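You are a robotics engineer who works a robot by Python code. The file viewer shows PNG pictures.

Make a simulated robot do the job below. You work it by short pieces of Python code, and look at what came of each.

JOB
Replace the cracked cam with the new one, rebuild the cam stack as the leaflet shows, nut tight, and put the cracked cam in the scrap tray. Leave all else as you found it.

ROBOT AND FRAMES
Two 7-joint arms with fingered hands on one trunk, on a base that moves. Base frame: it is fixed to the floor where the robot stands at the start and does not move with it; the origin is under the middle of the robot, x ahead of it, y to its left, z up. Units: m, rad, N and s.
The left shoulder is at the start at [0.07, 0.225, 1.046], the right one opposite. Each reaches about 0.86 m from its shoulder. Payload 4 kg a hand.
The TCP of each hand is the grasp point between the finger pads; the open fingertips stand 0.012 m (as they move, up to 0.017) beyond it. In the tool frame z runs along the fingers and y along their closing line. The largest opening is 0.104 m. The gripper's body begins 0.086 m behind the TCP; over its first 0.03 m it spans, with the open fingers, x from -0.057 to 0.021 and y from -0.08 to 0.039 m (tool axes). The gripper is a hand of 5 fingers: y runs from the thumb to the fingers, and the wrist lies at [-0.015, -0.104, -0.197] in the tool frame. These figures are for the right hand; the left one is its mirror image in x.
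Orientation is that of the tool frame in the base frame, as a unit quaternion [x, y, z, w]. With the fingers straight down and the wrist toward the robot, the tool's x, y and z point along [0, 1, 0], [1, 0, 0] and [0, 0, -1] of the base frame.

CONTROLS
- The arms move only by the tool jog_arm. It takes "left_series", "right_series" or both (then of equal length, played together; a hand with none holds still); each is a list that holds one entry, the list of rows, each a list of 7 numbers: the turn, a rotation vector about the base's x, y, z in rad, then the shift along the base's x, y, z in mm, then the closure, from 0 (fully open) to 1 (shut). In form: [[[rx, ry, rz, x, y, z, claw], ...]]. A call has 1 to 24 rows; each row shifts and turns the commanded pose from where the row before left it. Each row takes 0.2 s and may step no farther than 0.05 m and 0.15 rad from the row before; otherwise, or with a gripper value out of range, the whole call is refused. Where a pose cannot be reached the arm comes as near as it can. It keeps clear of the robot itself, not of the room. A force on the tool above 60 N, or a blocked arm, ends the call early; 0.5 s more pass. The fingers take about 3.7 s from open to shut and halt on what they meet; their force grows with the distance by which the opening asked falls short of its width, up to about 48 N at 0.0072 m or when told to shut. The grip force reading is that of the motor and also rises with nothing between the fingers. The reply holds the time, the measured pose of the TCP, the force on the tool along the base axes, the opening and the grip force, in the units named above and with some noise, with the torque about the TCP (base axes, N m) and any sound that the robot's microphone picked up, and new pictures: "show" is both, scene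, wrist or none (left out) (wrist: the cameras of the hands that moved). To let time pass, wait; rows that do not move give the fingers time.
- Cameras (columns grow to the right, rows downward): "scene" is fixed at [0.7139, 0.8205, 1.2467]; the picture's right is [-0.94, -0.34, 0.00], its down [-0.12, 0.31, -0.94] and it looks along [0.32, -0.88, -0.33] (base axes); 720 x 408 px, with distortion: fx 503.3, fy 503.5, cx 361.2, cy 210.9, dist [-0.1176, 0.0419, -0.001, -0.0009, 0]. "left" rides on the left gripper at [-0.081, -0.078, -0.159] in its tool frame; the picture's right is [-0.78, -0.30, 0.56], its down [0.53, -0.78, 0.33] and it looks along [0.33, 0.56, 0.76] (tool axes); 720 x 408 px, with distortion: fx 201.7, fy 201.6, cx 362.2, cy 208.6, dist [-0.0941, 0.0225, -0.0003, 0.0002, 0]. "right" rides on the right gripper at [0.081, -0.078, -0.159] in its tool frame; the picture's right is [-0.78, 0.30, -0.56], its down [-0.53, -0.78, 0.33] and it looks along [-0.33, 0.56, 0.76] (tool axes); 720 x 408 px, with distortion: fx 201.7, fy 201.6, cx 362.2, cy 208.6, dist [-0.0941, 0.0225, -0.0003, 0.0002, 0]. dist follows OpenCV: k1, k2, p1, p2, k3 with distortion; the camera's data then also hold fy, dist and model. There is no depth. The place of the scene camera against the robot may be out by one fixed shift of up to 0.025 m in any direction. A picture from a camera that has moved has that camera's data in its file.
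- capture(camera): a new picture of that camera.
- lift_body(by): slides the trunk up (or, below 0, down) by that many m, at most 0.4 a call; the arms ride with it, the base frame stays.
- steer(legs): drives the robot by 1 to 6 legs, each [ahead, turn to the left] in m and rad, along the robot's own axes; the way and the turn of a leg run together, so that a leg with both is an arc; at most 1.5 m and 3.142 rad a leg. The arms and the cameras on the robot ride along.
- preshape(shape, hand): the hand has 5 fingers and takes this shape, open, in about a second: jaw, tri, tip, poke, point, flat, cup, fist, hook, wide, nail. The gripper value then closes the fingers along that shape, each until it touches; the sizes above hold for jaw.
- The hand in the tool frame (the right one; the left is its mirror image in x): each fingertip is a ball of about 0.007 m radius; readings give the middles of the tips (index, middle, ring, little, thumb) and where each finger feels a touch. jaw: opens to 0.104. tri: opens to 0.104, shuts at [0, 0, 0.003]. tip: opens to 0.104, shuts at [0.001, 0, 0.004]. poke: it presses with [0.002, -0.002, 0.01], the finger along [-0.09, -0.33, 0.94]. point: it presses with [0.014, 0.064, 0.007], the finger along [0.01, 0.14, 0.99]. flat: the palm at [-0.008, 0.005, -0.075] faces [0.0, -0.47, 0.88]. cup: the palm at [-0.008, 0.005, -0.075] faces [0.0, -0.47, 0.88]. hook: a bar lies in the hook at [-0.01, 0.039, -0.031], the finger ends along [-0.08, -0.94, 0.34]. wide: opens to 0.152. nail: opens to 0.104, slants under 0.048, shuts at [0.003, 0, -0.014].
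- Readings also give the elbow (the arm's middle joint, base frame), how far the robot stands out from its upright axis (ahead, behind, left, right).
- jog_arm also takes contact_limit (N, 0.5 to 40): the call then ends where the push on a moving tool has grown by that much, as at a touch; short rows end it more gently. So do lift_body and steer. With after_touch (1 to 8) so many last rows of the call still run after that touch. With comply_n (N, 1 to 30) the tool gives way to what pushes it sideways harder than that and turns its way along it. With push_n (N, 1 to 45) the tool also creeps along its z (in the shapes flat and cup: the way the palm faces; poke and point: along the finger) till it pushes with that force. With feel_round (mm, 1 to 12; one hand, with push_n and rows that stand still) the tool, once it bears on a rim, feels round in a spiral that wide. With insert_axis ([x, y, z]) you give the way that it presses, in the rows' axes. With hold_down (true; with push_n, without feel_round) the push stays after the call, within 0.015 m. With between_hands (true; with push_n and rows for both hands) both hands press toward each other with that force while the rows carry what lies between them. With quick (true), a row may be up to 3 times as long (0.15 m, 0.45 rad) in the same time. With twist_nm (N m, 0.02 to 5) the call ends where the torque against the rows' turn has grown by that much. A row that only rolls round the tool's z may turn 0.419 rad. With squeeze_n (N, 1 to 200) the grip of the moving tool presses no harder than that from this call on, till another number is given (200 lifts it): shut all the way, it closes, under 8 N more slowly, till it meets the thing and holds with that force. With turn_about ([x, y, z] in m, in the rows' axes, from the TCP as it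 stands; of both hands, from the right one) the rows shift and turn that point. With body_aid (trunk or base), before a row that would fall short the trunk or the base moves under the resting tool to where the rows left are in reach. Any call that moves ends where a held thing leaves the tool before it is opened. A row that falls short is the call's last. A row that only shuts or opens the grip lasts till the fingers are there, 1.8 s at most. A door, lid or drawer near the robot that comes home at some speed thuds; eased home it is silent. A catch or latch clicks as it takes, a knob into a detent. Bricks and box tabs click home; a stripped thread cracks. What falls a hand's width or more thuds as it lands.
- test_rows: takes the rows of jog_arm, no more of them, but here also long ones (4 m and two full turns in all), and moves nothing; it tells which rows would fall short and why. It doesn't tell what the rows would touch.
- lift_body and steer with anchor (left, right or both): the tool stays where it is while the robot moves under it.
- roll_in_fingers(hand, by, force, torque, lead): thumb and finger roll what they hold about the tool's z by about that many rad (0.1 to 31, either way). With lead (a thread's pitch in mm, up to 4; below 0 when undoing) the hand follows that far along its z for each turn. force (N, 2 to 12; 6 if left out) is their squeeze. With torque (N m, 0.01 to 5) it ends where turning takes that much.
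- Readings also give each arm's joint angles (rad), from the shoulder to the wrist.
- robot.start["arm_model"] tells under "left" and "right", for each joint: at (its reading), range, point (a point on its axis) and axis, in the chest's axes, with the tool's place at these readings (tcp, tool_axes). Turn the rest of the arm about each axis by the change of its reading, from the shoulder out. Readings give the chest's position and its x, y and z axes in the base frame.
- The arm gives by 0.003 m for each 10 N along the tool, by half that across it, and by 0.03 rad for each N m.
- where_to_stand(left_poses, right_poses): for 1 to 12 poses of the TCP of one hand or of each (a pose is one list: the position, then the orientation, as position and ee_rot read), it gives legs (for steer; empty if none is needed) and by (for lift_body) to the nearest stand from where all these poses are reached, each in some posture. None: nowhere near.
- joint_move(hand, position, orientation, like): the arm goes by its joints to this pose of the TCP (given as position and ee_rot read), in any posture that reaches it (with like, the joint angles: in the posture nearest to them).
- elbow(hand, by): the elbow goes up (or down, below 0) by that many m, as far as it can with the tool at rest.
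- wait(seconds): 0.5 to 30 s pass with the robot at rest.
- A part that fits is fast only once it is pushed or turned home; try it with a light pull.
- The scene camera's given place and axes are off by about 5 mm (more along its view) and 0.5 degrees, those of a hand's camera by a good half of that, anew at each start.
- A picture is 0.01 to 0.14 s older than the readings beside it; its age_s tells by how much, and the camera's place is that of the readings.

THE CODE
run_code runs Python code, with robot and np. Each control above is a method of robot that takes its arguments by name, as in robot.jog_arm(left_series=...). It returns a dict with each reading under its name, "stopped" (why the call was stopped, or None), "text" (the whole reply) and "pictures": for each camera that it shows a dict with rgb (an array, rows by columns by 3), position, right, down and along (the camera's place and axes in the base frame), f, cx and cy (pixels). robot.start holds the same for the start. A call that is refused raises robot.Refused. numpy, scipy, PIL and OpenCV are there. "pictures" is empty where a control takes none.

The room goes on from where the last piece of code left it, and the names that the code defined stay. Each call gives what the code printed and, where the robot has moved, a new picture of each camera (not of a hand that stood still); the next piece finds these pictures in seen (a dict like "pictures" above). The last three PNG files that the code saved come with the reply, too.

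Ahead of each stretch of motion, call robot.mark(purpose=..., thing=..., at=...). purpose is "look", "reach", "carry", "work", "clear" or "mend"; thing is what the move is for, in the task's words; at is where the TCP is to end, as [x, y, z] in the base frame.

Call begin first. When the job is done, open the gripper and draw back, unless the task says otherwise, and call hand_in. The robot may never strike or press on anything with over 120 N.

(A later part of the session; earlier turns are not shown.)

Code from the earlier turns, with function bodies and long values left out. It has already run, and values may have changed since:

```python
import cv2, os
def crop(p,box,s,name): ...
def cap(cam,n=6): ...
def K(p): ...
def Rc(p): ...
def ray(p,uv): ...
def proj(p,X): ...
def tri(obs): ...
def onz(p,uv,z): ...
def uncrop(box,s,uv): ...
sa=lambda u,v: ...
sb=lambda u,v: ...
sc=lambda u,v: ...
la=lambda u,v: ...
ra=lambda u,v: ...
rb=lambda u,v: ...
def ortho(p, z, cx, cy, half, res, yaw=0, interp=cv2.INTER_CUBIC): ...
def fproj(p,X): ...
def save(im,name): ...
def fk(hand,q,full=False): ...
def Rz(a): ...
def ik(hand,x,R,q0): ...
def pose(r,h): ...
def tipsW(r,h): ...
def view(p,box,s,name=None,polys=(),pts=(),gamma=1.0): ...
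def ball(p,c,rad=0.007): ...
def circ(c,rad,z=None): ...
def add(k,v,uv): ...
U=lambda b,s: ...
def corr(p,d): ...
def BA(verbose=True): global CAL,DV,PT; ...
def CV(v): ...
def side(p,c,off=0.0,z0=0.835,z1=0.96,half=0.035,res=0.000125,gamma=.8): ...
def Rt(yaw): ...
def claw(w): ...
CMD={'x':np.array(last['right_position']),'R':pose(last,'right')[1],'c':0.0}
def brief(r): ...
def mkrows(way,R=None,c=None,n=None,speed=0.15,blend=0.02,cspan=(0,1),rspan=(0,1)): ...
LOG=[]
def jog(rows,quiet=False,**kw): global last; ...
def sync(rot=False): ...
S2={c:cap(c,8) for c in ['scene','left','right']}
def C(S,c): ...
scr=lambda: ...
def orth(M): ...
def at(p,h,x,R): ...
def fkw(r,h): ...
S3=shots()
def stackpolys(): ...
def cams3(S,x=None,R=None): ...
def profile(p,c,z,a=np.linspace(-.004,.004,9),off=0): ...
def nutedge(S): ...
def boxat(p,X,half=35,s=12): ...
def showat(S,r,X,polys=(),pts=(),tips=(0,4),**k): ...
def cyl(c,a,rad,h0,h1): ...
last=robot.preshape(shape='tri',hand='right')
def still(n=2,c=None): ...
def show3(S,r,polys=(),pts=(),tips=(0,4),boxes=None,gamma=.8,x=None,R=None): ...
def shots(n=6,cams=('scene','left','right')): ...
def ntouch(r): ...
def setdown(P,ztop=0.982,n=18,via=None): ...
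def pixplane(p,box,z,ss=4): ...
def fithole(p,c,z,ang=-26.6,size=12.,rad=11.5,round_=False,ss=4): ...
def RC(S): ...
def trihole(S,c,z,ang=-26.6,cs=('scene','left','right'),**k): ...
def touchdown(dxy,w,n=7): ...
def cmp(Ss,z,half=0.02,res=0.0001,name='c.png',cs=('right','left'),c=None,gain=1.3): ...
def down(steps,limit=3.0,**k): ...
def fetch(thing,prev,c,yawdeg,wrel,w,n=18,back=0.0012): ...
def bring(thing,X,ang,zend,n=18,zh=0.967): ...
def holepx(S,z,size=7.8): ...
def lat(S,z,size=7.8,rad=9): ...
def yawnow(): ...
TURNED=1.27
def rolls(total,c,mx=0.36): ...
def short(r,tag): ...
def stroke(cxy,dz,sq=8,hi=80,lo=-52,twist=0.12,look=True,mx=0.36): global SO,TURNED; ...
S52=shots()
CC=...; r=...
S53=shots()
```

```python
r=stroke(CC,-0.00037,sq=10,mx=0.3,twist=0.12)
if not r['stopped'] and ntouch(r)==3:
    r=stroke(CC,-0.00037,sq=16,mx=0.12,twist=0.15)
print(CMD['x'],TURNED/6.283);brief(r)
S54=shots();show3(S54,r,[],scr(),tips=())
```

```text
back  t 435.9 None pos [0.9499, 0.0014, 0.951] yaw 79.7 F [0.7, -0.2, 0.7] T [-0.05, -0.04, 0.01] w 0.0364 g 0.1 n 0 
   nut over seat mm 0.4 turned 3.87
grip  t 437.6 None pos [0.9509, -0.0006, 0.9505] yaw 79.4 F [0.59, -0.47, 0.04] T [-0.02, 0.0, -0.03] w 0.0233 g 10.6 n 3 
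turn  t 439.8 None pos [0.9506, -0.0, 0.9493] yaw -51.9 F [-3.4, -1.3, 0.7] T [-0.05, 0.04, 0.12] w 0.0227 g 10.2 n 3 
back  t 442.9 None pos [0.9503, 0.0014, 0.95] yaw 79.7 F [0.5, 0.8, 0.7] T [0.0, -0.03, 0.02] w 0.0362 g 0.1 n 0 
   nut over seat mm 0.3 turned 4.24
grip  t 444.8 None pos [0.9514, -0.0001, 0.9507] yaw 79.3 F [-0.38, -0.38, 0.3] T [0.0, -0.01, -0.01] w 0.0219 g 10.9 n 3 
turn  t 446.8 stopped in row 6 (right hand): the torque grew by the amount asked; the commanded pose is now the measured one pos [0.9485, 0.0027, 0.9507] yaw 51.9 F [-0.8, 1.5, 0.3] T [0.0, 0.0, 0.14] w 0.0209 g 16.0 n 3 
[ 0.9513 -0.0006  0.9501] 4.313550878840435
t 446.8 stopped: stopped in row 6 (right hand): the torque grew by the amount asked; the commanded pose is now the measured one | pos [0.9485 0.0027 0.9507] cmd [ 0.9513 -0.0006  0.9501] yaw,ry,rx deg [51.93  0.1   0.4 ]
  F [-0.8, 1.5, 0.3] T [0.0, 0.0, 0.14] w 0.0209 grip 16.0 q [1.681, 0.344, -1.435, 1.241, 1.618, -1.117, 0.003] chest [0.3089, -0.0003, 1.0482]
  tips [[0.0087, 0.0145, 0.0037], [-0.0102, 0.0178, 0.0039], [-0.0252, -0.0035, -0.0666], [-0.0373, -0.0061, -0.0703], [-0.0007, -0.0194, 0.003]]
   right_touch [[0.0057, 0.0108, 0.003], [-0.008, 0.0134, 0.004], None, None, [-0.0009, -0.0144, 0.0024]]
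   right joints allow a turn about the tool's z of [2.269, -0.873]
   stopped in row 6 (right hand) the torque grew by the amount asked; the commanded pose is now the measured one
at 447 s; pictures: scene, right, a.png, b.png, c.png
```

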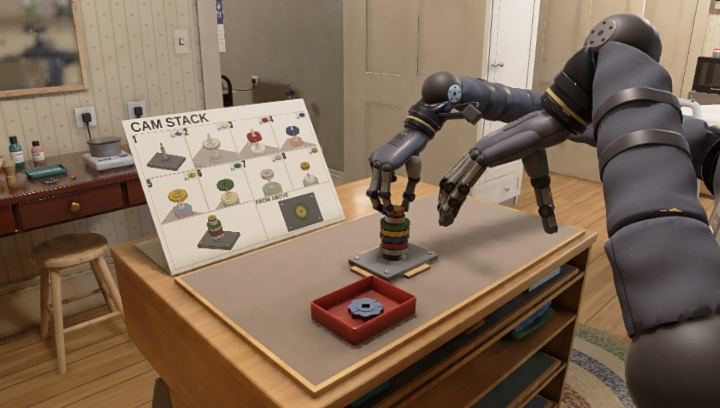

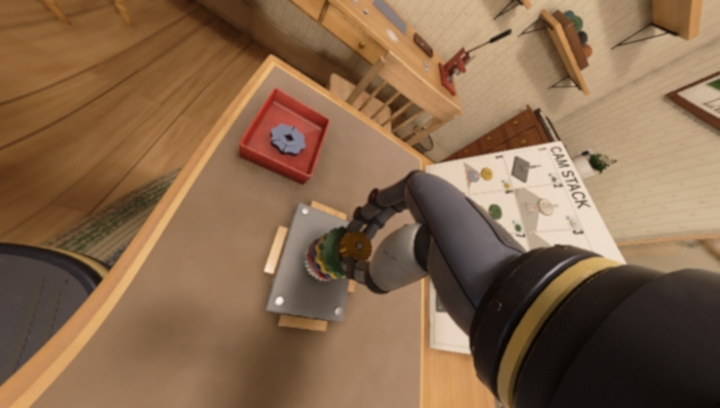

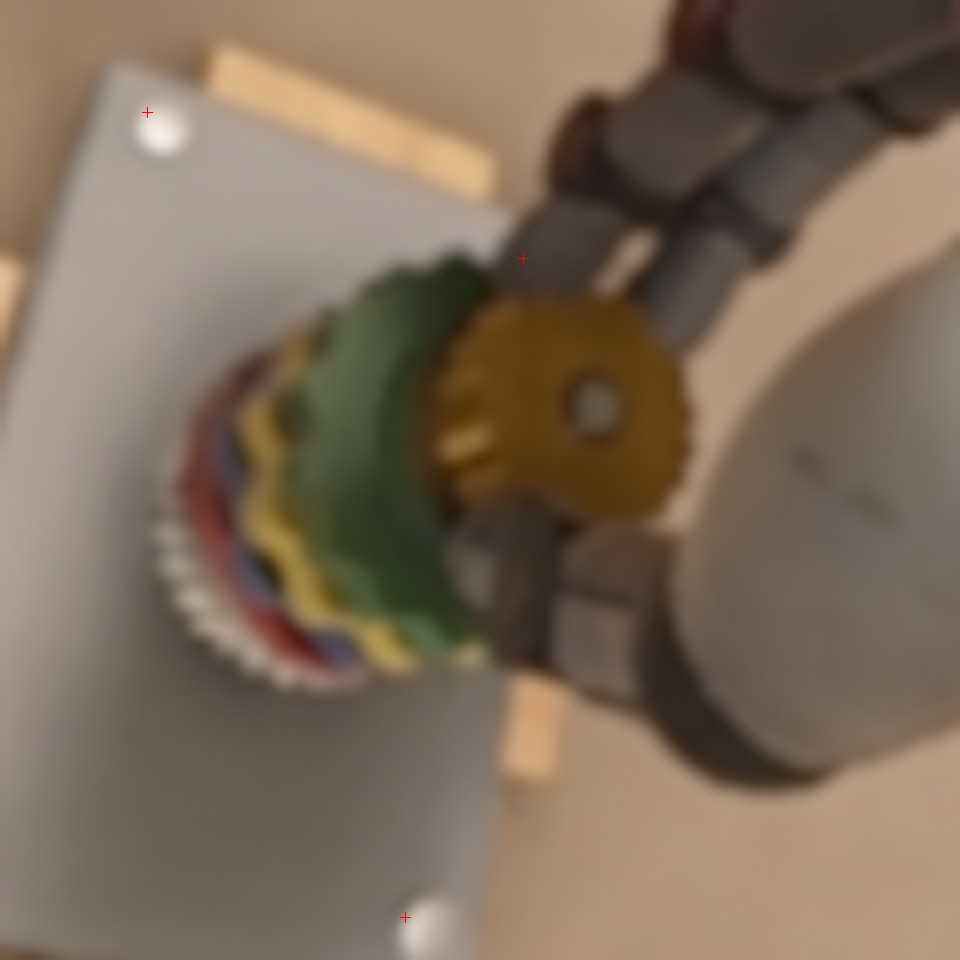

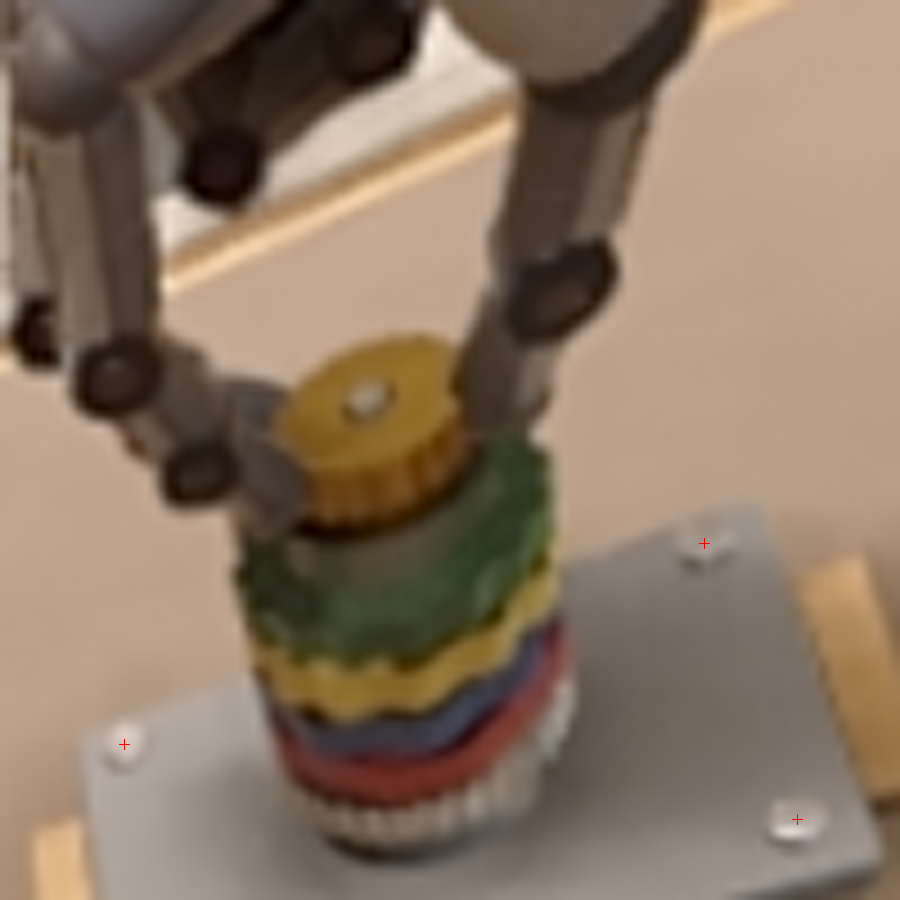

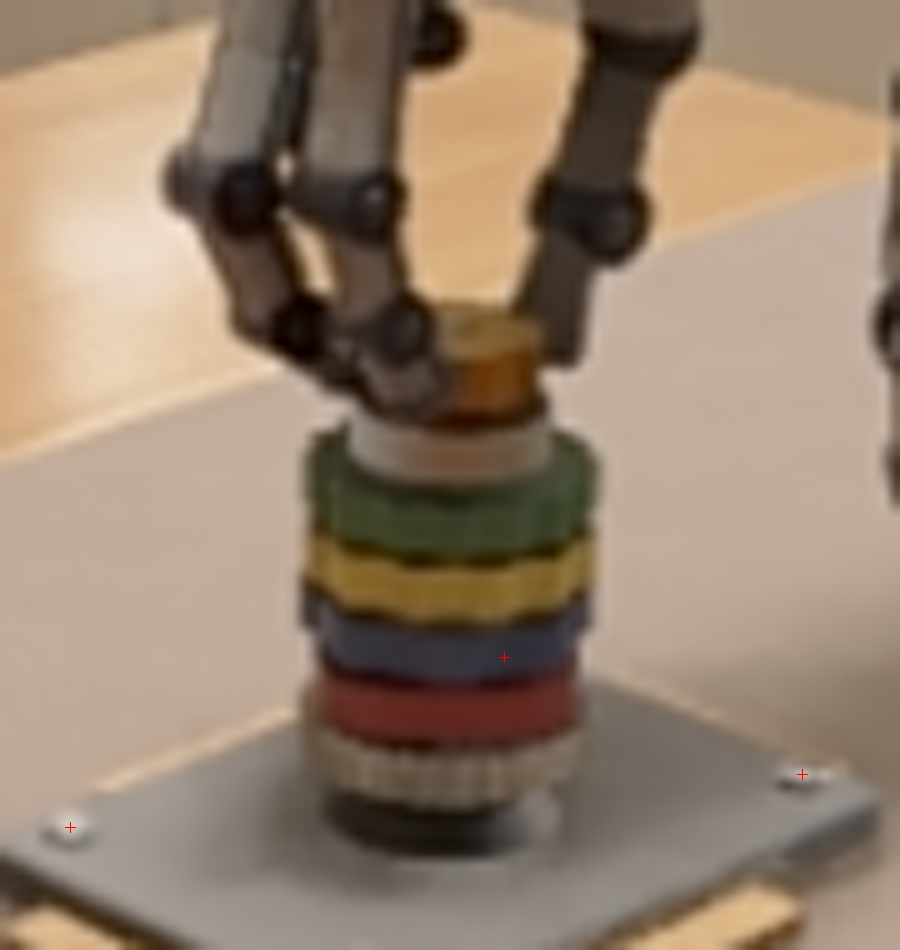

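```python
print(CMD)
print(last['text'])
print(TURNED/2/np.pi)
print(rolls(-0.1,1.0,0.02))
```

```text
{'x': array([ 0.9513, -0.0006,  0.9501]), 'R': array([[-0.7873,  0.6166,  0.    ],
       [ 0.6166,  0.7873,  0.    ],
       [ 0.    ,  0.    , -1.    ]]), 'c': 1.0}
clock: 446.8
left_position: [0.7544, 0.2352, 1.0395]
left_ee_rot: [0.707, 0.707, 0.0, -0.001]
left_force: [0.1, -0.1, -0.4]
left_ft_torque: [-0.02, -0.02, 0.0]
left_width: 0.1036
left_grip_force: 0.1
left_shape: jaw
left_fingertips: [[-0.0058, 0.058, 0.0034], [0.0109, 0.0594, 0.0043], [0.0276, 0.06, 0.0004], [0.043, 0.0568, -0.0186], [0.0, -0.0587, 0.0017]]
left_joint angles: [1.44, 0.916, -0.675, 2.183, 1.316, -2.0, 1.005]
left_elbow: [0.5895, 0.4778, 1.0358]
right_position: [0.9485, 0.0027, 0.9507]
right_ee_rot: [0.326, 0.945, 0.003, -0.002]
right_force: [-0.8, 1.5, 0.3]
right_ft_torque: [0.0, 0.0, 0.14]
right_width: 0.0209
right_grip_force: 16.0
right_shape: tri
right_fingertips: [[0.0087, 0.0145, 0.0037], [-0.0102, 0.0178, 0.0039], [-0.0252, -0.0035, -0.0666], [-0.0373, -0.0061, -0.0703], [-0.0007, -0.0194, 0.003]]
right_touch: [[0.0057, 0.0108, 0.003], [-0.008, 0.0134, 0.004], -, -, [-0.0009, -0.0144, 0.0024]]
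right_joint angles: [1.681, 0.344, -1.435, 1.241, 1.618, -1.117, 0.003]
right_elbow: [0.6955, -0.3165, 1.0864]
right joints allow a turn about the tool's z of: [2.269, -0.873]
trunk travel left (down, up): [-0.543, 0.397]
robot x, y, heading: [0.3125, 0.0001, -0.003]
stands out: [0.703, 0.27, 0.558, 0.39]
chest position: [0.3089, -0.0003, 1.0482]
chest axes: [[1.0, -0.0013, -0.0001], [0.0013, 1.0, -0.0002], [0.0001, 0.0002, 1.0]]
stopped in row 6 (right hand): the torque grew by the amount asked; the commanded pose is now the measured one
4.313423661209842
[[0, 0, -0.01, 0, 0, 0, 1.0], [0, 0, -0.02, 0, 0, 0, 1.0], [0, 0, -0.02, 0, 0, 0, 1.0], [0, 0, -0.02, 0, 0, 0, 1.0], [0, 0, -0.02, 0, 0, 0, 1.0], [0, 0, -0.01, 0, 0, 0, 1.0]]
at 447 s; pictures: none, as the robot has not moved
```

```python
robot.mark(purpose="work",thing="nut",at=[float(v) for v in CMD['x']])
y0=yawnow();xc=CMD['x'].copy()
r=jog(still(2,1.0)+rolls(-0.7,1.0,0.04),quiet=True,twist_nm=0.22,squeeze_n=26);short(r,'tight')
if r['stopped']:
    R=pose(r,'right')[1];CMD['R']=Rt(np.arctan2(R[1,1],R[0,1]));CMD['x']=xc
TURNED+=y0-yawnow();print(TURNED/2/np.pi, np.degrees(y0-yawnow()))
print(r['right_fingertips'],r['right_touch'])
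S=shots();print((nutedge(S)-0.9606)*1000)
show3(S,r,[],[])
```

```text
tight t 452.5 None pos [0.9505, -0.0003, 0.9505] yaw 12.1 F [1.3, -1.3, -0.7] T [-0.01, -0.01, 0.24] w 0.0172 g 26.0 n 3 
4.424832121374169 40.10704565915762
[[0.0087, 0.0171, 0.0046], [-0.0106, 0.0148, 0.0036], [-0.0252, -0.0035, -0.0666], [-0.0373, -0.0061, -0.0703], [-0.0022, -0.0193, 0.0028]] [[0.0072, 0.0132, 0.004], [-0.0091, 0.0109, 0.002], None, None, [-0.001, -0.0155, 0.0029]]
-0.600000000000267
at 452 s; pictures: scene, right, a.png, b.png, c.png
```

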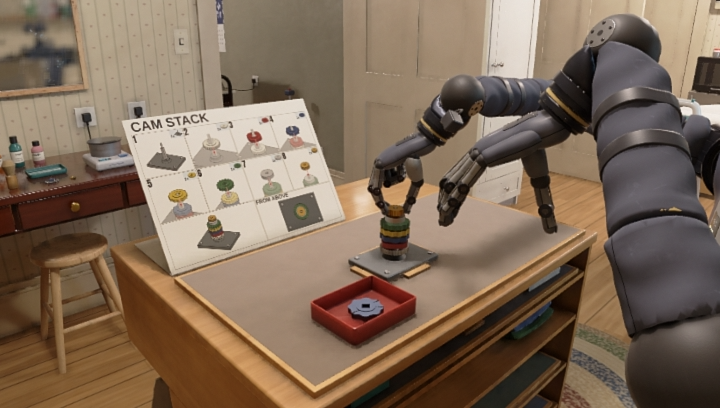

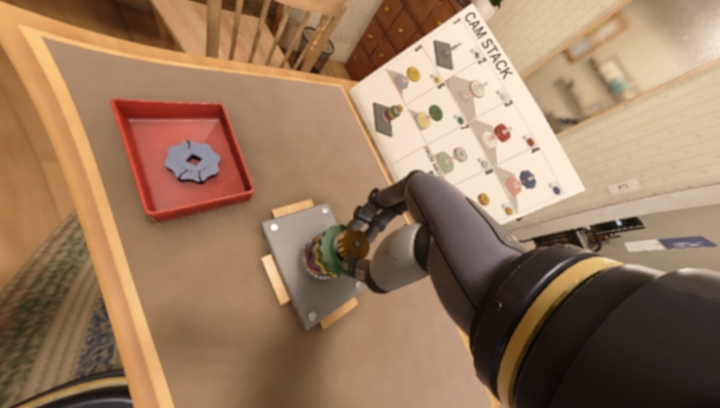

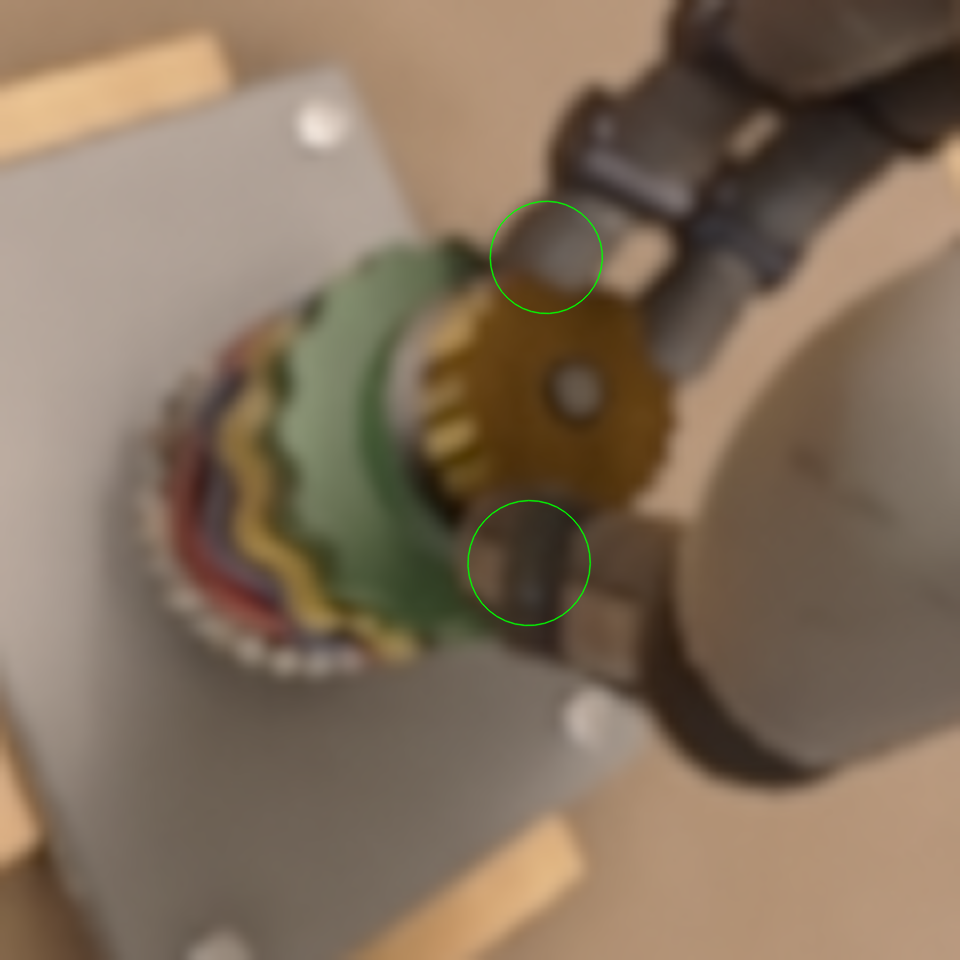

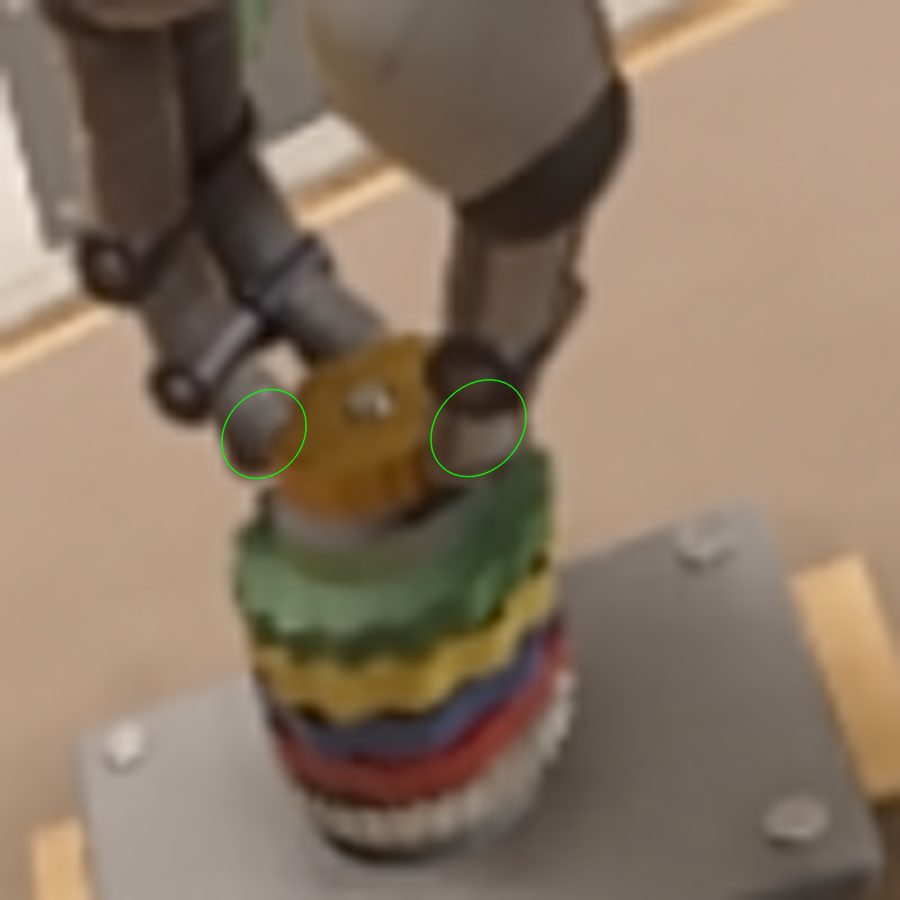

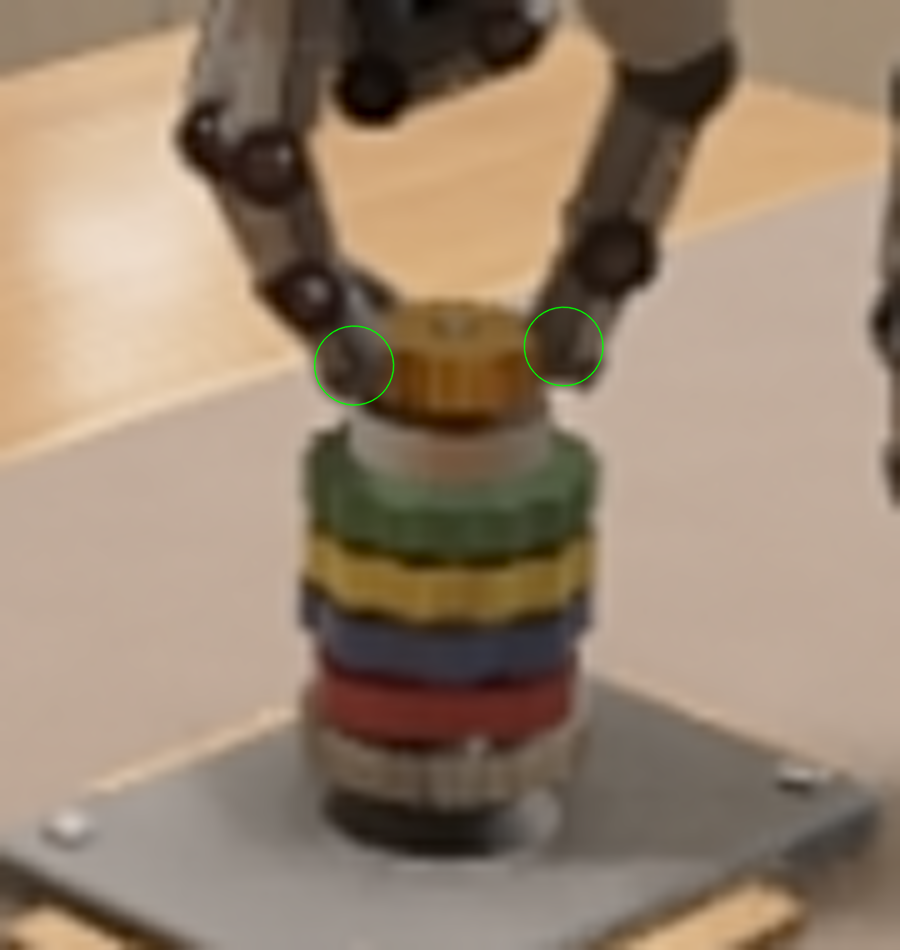

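```python
for q in LOG[-10:]: short(q,'log')
print(S.keys(),S2.keys(),S3.keys(),SO.keys())
```

```text
log t 428.7 None pos [0.9505, 0.002, 0.9518] yaw 79.9 F [0.2, -0.6, -0.1] T [0.01, -0.03, -0.01] w 0.0379 g 0.1 n 0 
log t 430.6 None pos [0.9507, -0.0002, 0.9506] yaw 79.7 F [-0.52, -0.27, 0.03] T [0.02, -0.01, 0.01] w 0.0252 g 8.1 n 3 
log t 432.7 None pos [0.9508, -0.0002, 0.9509] yaw -52.6 F [-1.2, 0.3, -0.5] T [0.0, 0.0, 0.03] w 0.0231 g 7.8 n 3 
log t 435.9 None pos [0.9499, 0.0014, 0.951] yaw 79.7 F [0.7, -0.2, 0.7] T [-0.05, -0.04, 0.01] w 0.0364 g 0.1 n 0 
log t 437.6 None pos [0.9509, -0.0006, 0.9505] yaw 79.4 F [0.59, -0.47, 0.04] T [-0.02, 0.0, -0.03] w 0.0233 g 10.6 n 3 
log t 439.8 None pos [0.9506, -0.0, 0.9493] yaw -51.9 F [-3.4, -1.3, 0.7] T [-0.05, 0.04, 0.12] w 0.0227 g 10.2 n 3 
log t 442.9 None pos [0.9503, 0.0014, 0.95] yaw 79.7 F [0.5, 0.8, 0.7] T [0.0, -0.03, 0.02] w 0.0362 g 0.1 n 0 
log t 444.8 None pos [0.9514, -0.0001, 0.9507] yaw 79.3 F [-0.38, -0.38, 0.3] T [0.0, -0.01, -0.01] w 0.0219 g 10.9 n 3 
log t 446.8 stopped in row 6 (right hand): the torque grew by the amount asked; the commanded pose is now the measured one pos [0.9485, 0.0027, 0.9507] yaw 51.9 F [-0.8, 1.5, 0.3] T [0.0, 0.0, 0.14] w 0.0209 g 16.0 n 3 
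log t 452.5 None pos [0.9505, -0.0003, 0.9505] yaw 12.1 F [1.3, -1.3, -0.7] T [-0.01, -0.01, 0.24] w 0.0172 g 26.0 n 3 
dict_keys(['scene', 'left', 'right', 'x', 'R', 'r']) dict_keys(['scene', 'left', 'right']) dict_keys(['scene', 'left', 'right']) dict_keys(['left', 'x', 'R', 'r'])
at 452 s; pictures: none, as the robot has not moved
```

```python
def crop(p,b,s):
    im=np.clip(p['rgb'][b[1]:b[3],b[0]:b[2]].astype(np.float32),0,255)
    return np.clip(cv2.resize(im,None,fx=s,fy=s,interpolation=cv2.INTER_CUBIC),0,255).astype(np.uint8)
b=(430,50,550,170)
A=[crop(q['left'],b,5) for q in (S3,SO,S)]
save(np.hstack(A),'a.png')
b=(340,190,450,290)
A=[crop(q['scene'],b,7) for q in (S3,S)]
save(np.hstack(A),'b.png')
```

```text
at 452 s; pictures: a.png, b.png
```

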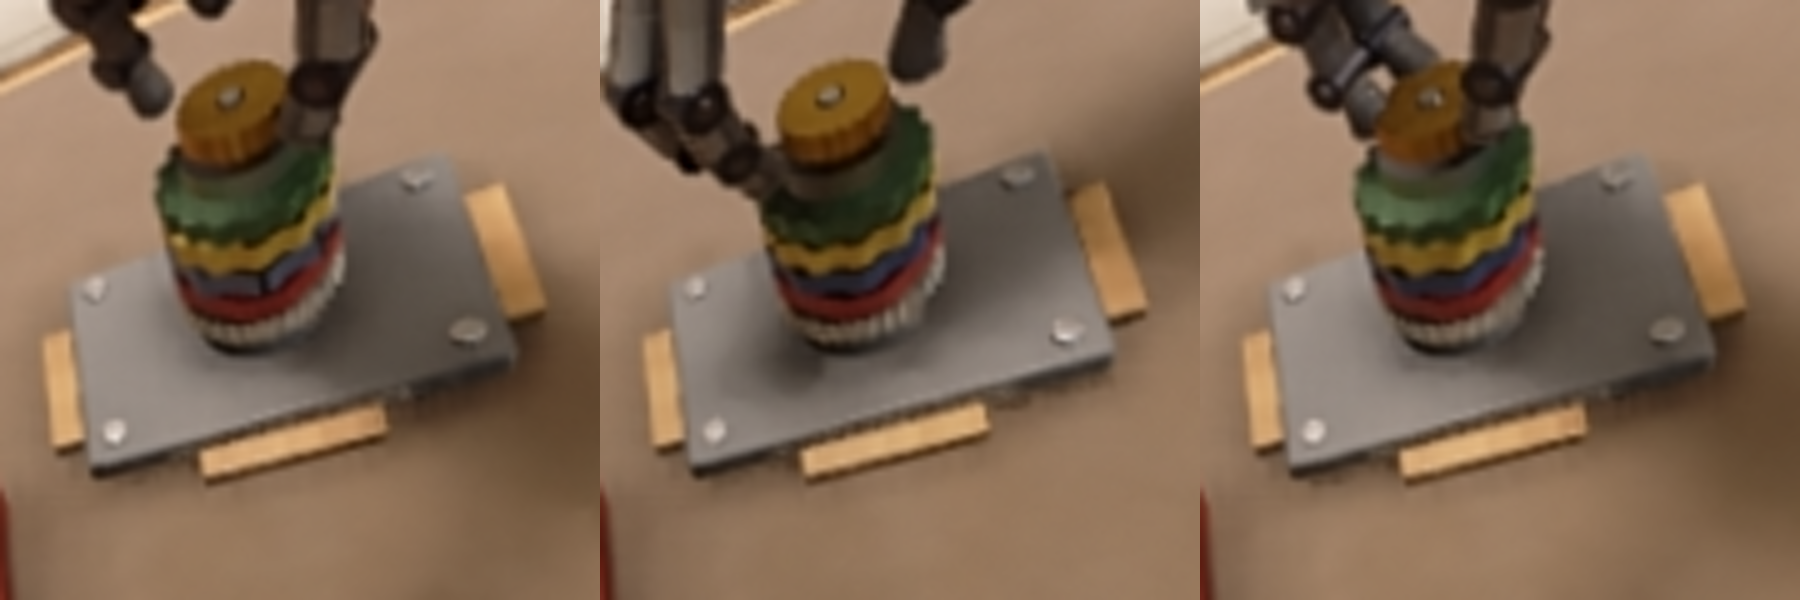

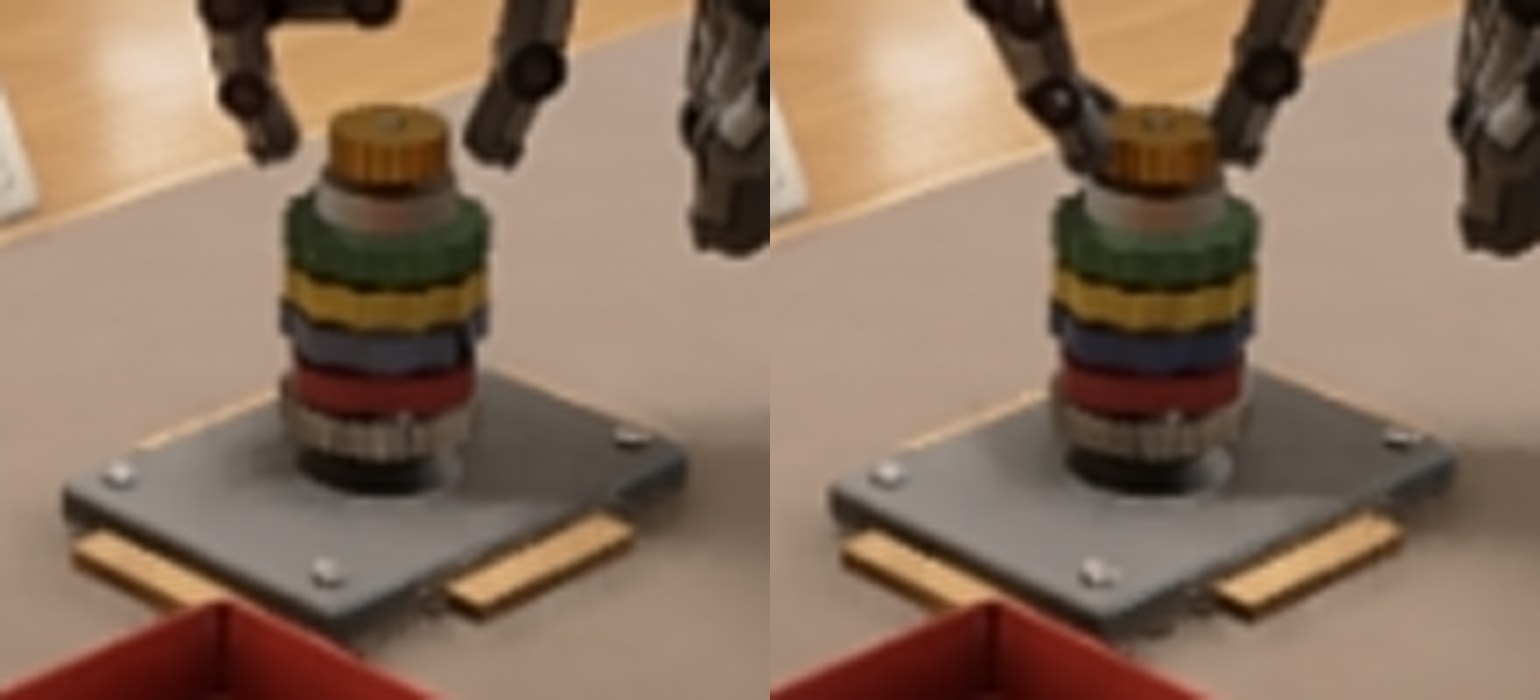

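```python
Sa=S
robot.mark(purpose="work",thing="nut",at=[float(v) for v in CMD['x']])
y0=yawnow();xc=CMD['x'].copy()
r=jog(rolls(-0.43,1.0,0.04),quiet=True,twist_nm=0.14,squeeze_n=26);short(r,'tight')
if r['stopped']:
    R=pose(r,'right')[1];CMD['R']=Rt(np.arctan2(R[1,1],R[0,1]));CMD['x']=xc
TURNED+=y0-yawnow();print(TURNED/2/np.pi, np.degrees(y0-yawnow()))
print(r['right_fingertips'],r['right_touch'])
S=shots(10);print((nutedge(S)-0.9606)*1000)
b=(458,55,498,95)
A=[crop(q['left'],b,14) for q in (SO,Sa,S)]
save(np.hstack(A),'a.png')
b=(378,198,414,228)
A=[crop(q['scene'],b,16) for q in (S3,Sa,S)]
save(np.hstack(A),'b.png')
b=(325,215,385,275)
A=[crop(q['right'],b,12) for q in (Sa,S)]
save(np.hstack(A),'c.png')
```

```text
tight t 455.5 None pos [0.9479, -0.0039, 0.9496] yaw -12.8 F [-2.7, -8.2, -0.6] T [-0.01, -0.01, 0.35] w 0.0156 g 26.2 n 3 
4.493268746903683 24.637185190625402
[[0.0118, 0.0165, 0.0039], [-0.0088, 0.0116, 0.0027], [-0.0252, -0.0035, -0.0666], [-0.0373, -0.0061, -0.0703], [-0.003, -0.0184, 0.0023]] [[0.0096, 0.0144, 0.0039], [-0.0051, 0.0108, 0.0039], None, None, [0.0002, -0.0154, 0.0016]]
-1.200000000000201
at 455 s; pictures: scene, right, a.png, b.png, c.png
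```

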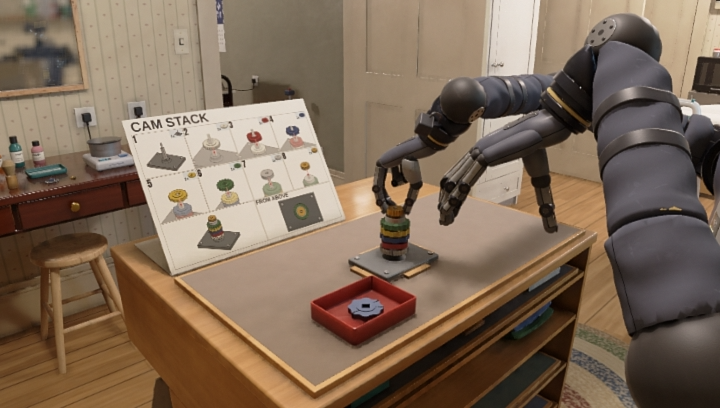

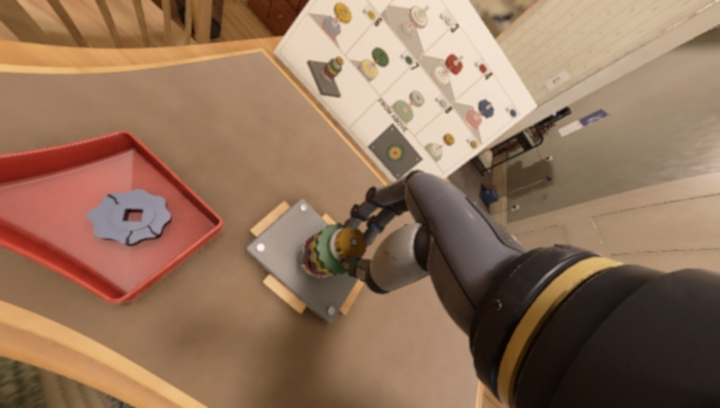

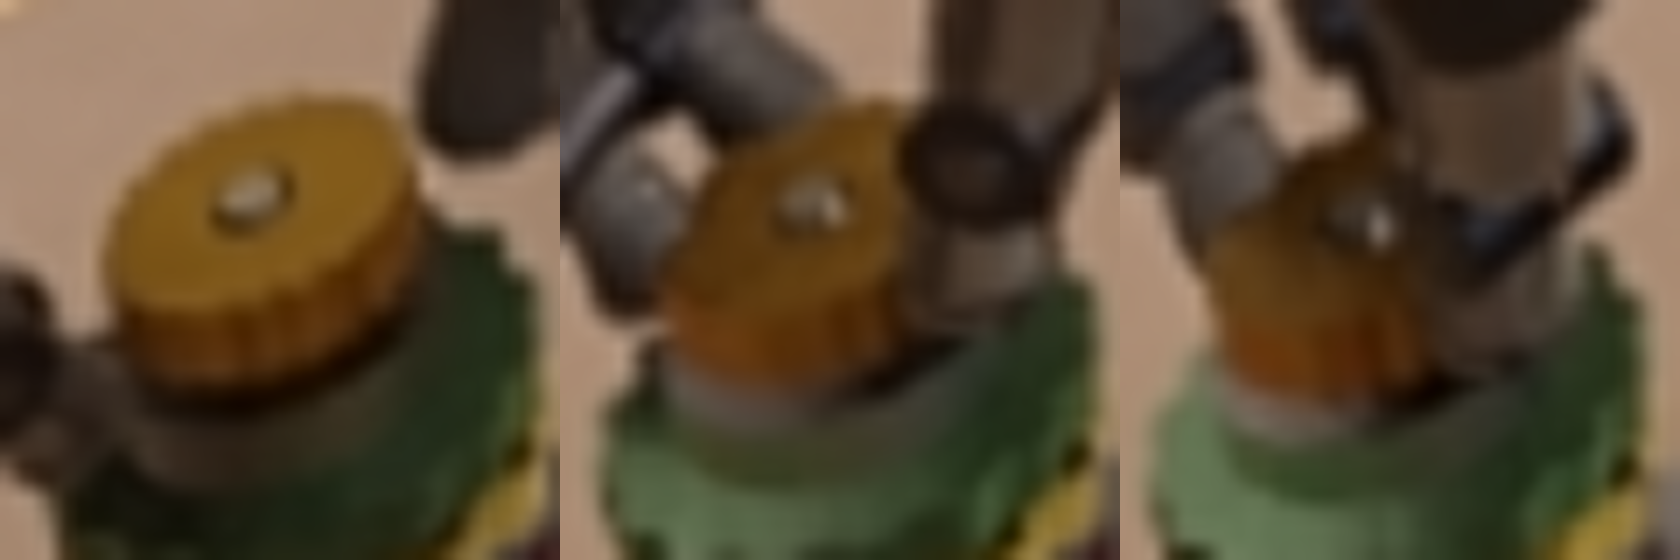

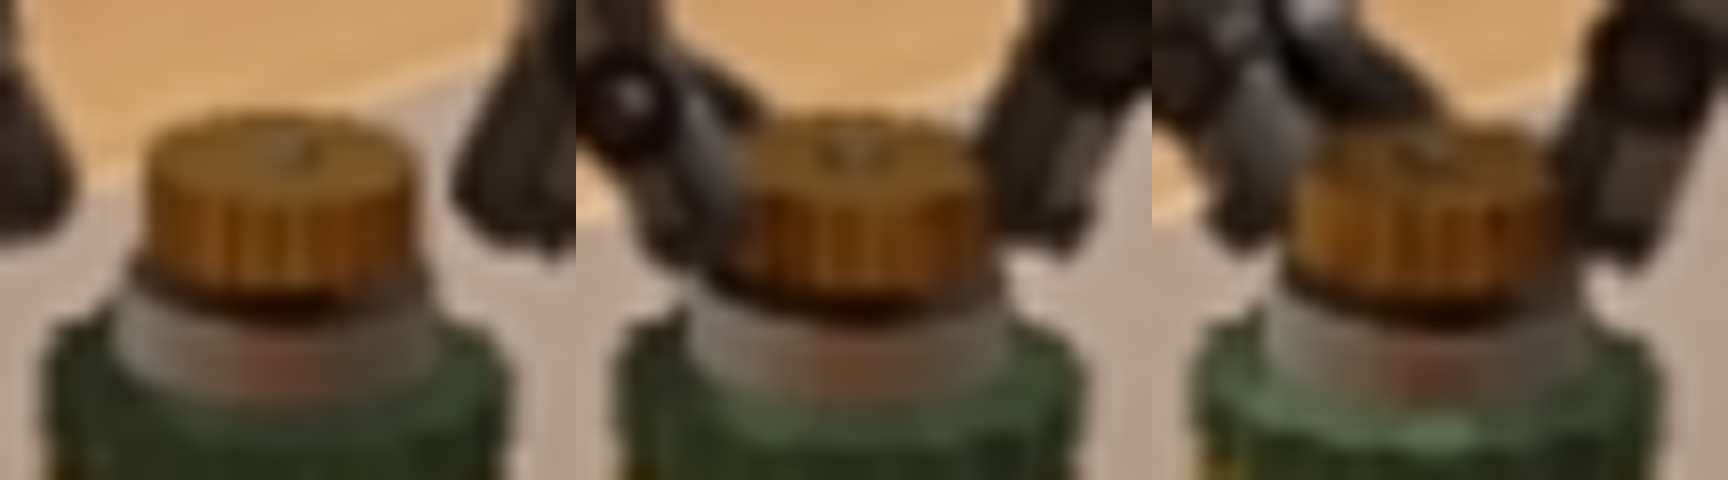

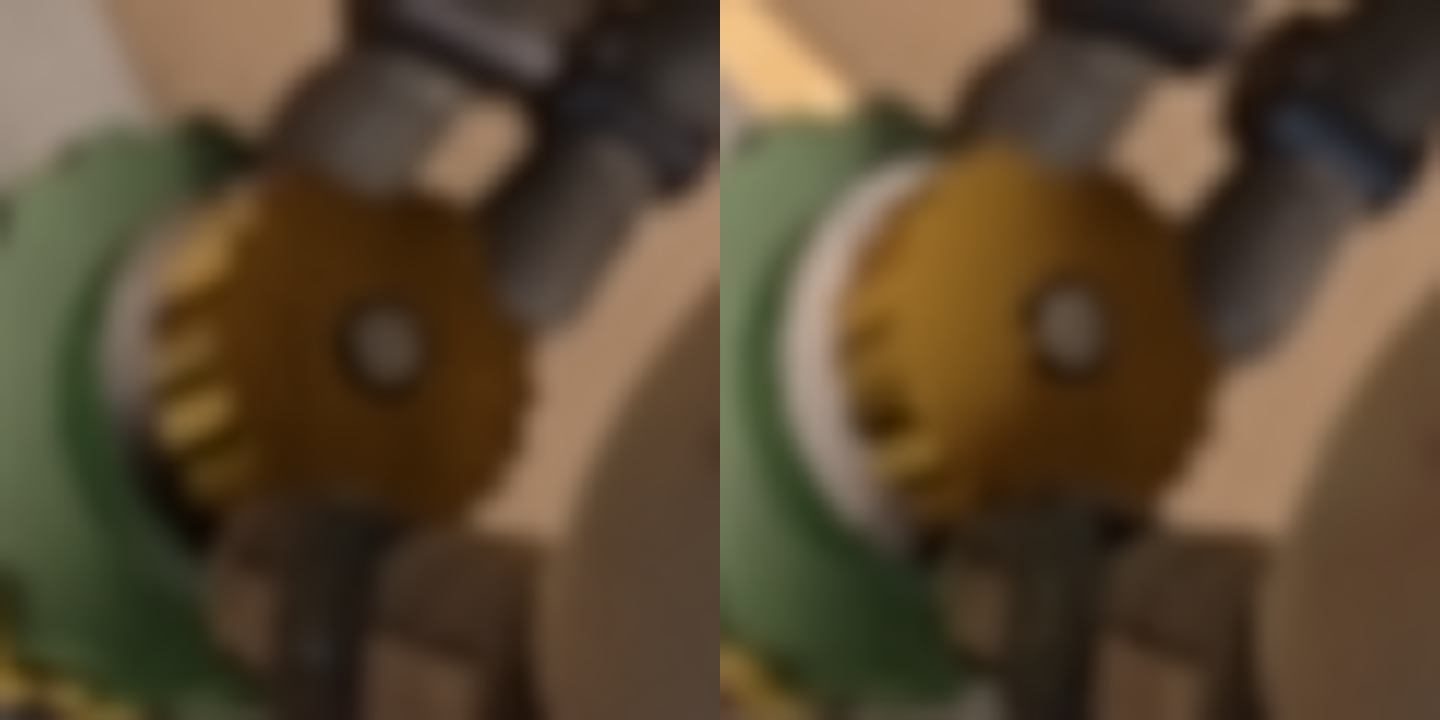

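```python
b=(340,190,450,290)
A=[crop(q['scene'],b,7) for q in (Sa,S)]
save(np.hstack(A),'b.png')
b=(430,50,550,170)
A=[crop(q['left'],b,6) for q in (Sa,S)]
save(np.hstack(A),'a.png')
print(claw(0.022),claw(0.03),claw(0.045),CMD)
```

```text
0.7884615384615384 0.7115384615384615 0.5673076923076923 {'x': array([ 0.9513, -0.0006,  0.9501]), 'R': array([[ 0.2217,  0.9751,  0.    ],
       [ 0.9751, -0.2217,  0.    ],
       [ 0.    ,  0.    , -1.    ]]), 'c': 1.0}
at 455 s; pictures: b.png, a.png
```

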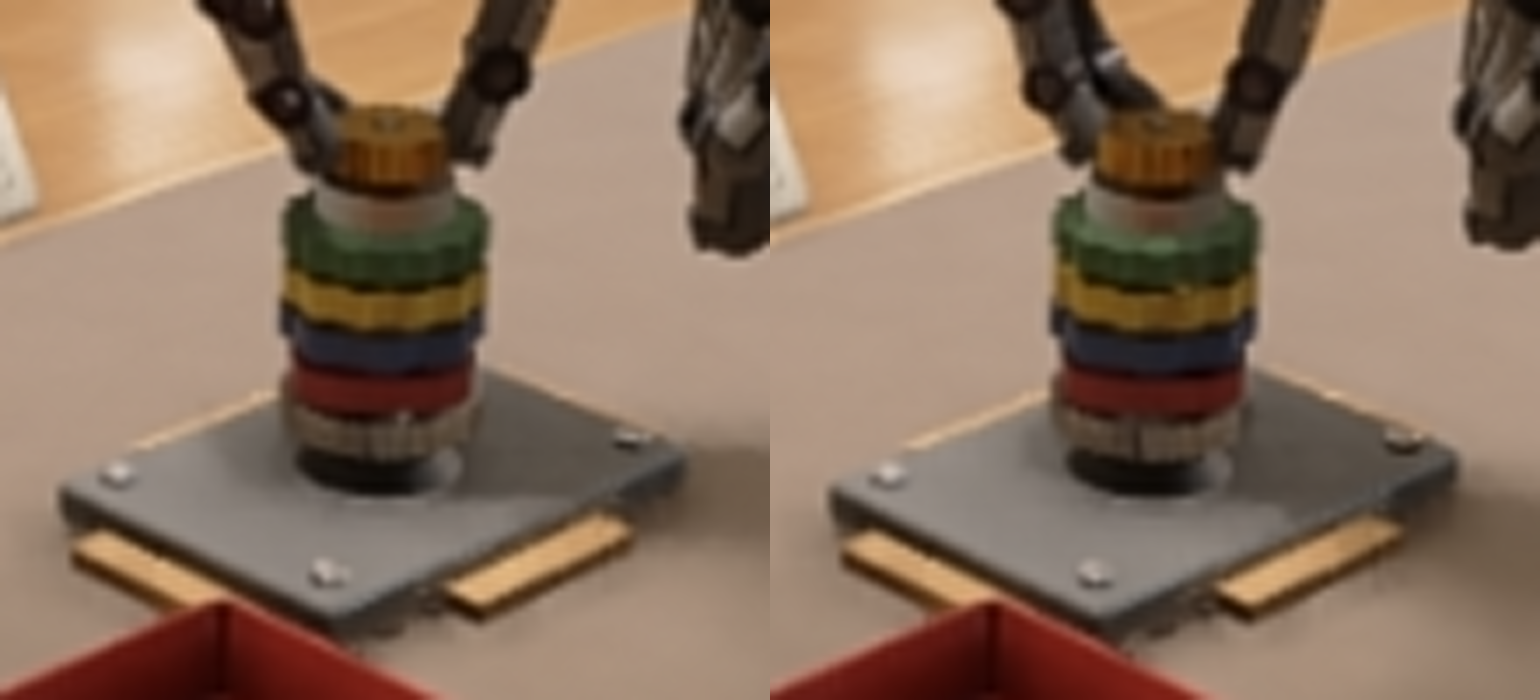

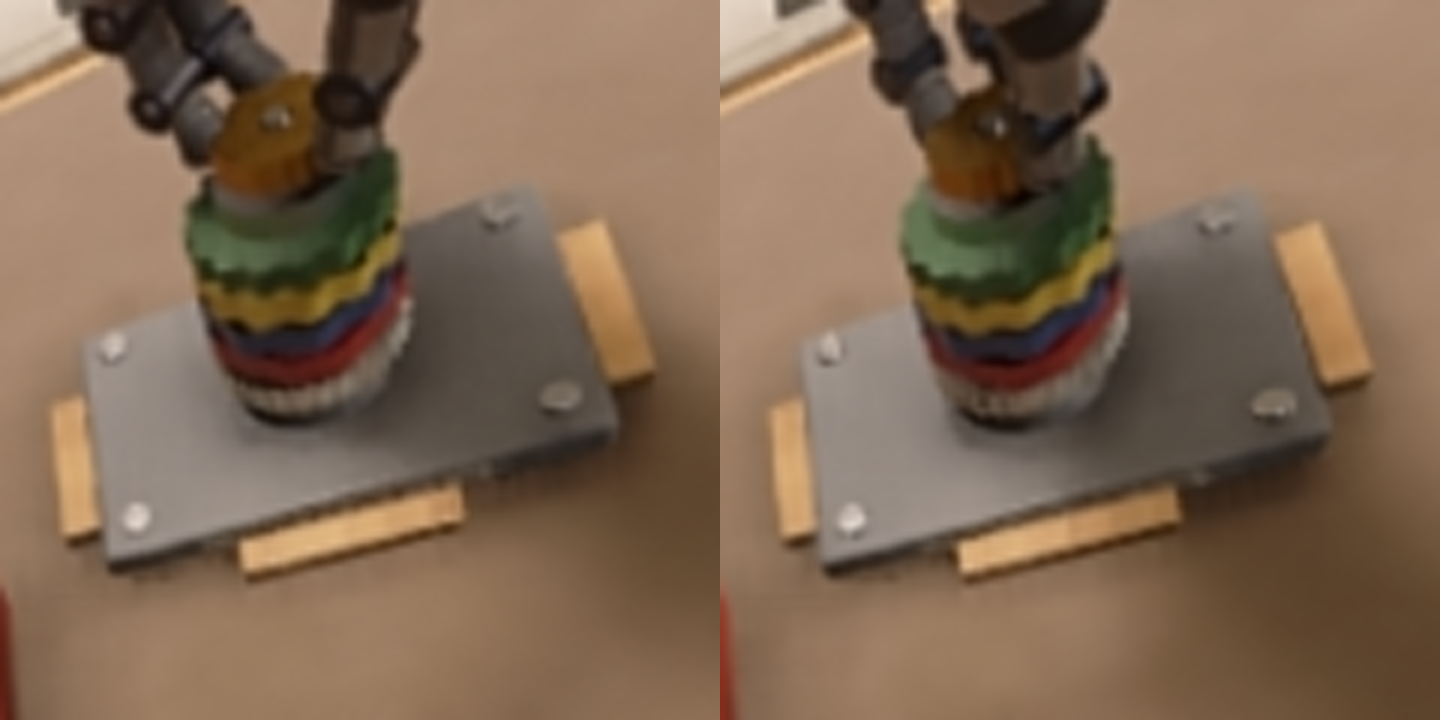

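```python
END=[0.80,-0.20,1.05]
robot.mark(purpose="clear",thing="nut",at=END)
r=jog([[0,0,0,0,0,0,claw(0.046)]],quiet=True);short(r,'open')
if not r['stopped'] and ntouch(r)==0:
    rows=mkrows([[CMD['x'][0],CMD['x'][1],1.025],END],R=Rt(0.0),c=0.0,n=14,blend=0.035)
    r=jog(rows,quiet=True);short(r,'back')
SF=shots(10)
print('nut over original seat mm',(nutedge(SF)-0.9606)*1000)
b=(340,190,450,290)
save(np.hstack([crop(q['scene'],b,7) for q in (S2,SF)]),'a.png')
b=(430,50,550,170)
save(np.hstack([crop(q['left'],b,6) for q in (S2,SF)]),'b.png')
save(crop(SF['scene'],(110,90,460,360),4),'c.png')
```

```text
open t 457.8 None pos [0.9481, -0.0044, 0.9493] yaw -12.3 F [-1.04, -1.15, 0.43] T [0.0, 0.02, 0.01] w 0.0465 g 0.0 n 0 
back t 461.1 None pos [0.7982, -0.1972, 1.0495] yaw -0.5 F [0.5, -0.4, 0.2] T [0.01, -0.01, 0.01] w 0.0994 g 0.0 n 0 
nut over original seat mm -0.900000000000234
at 461 s; pictures: scene, right, a.png, b.png, c.png
```

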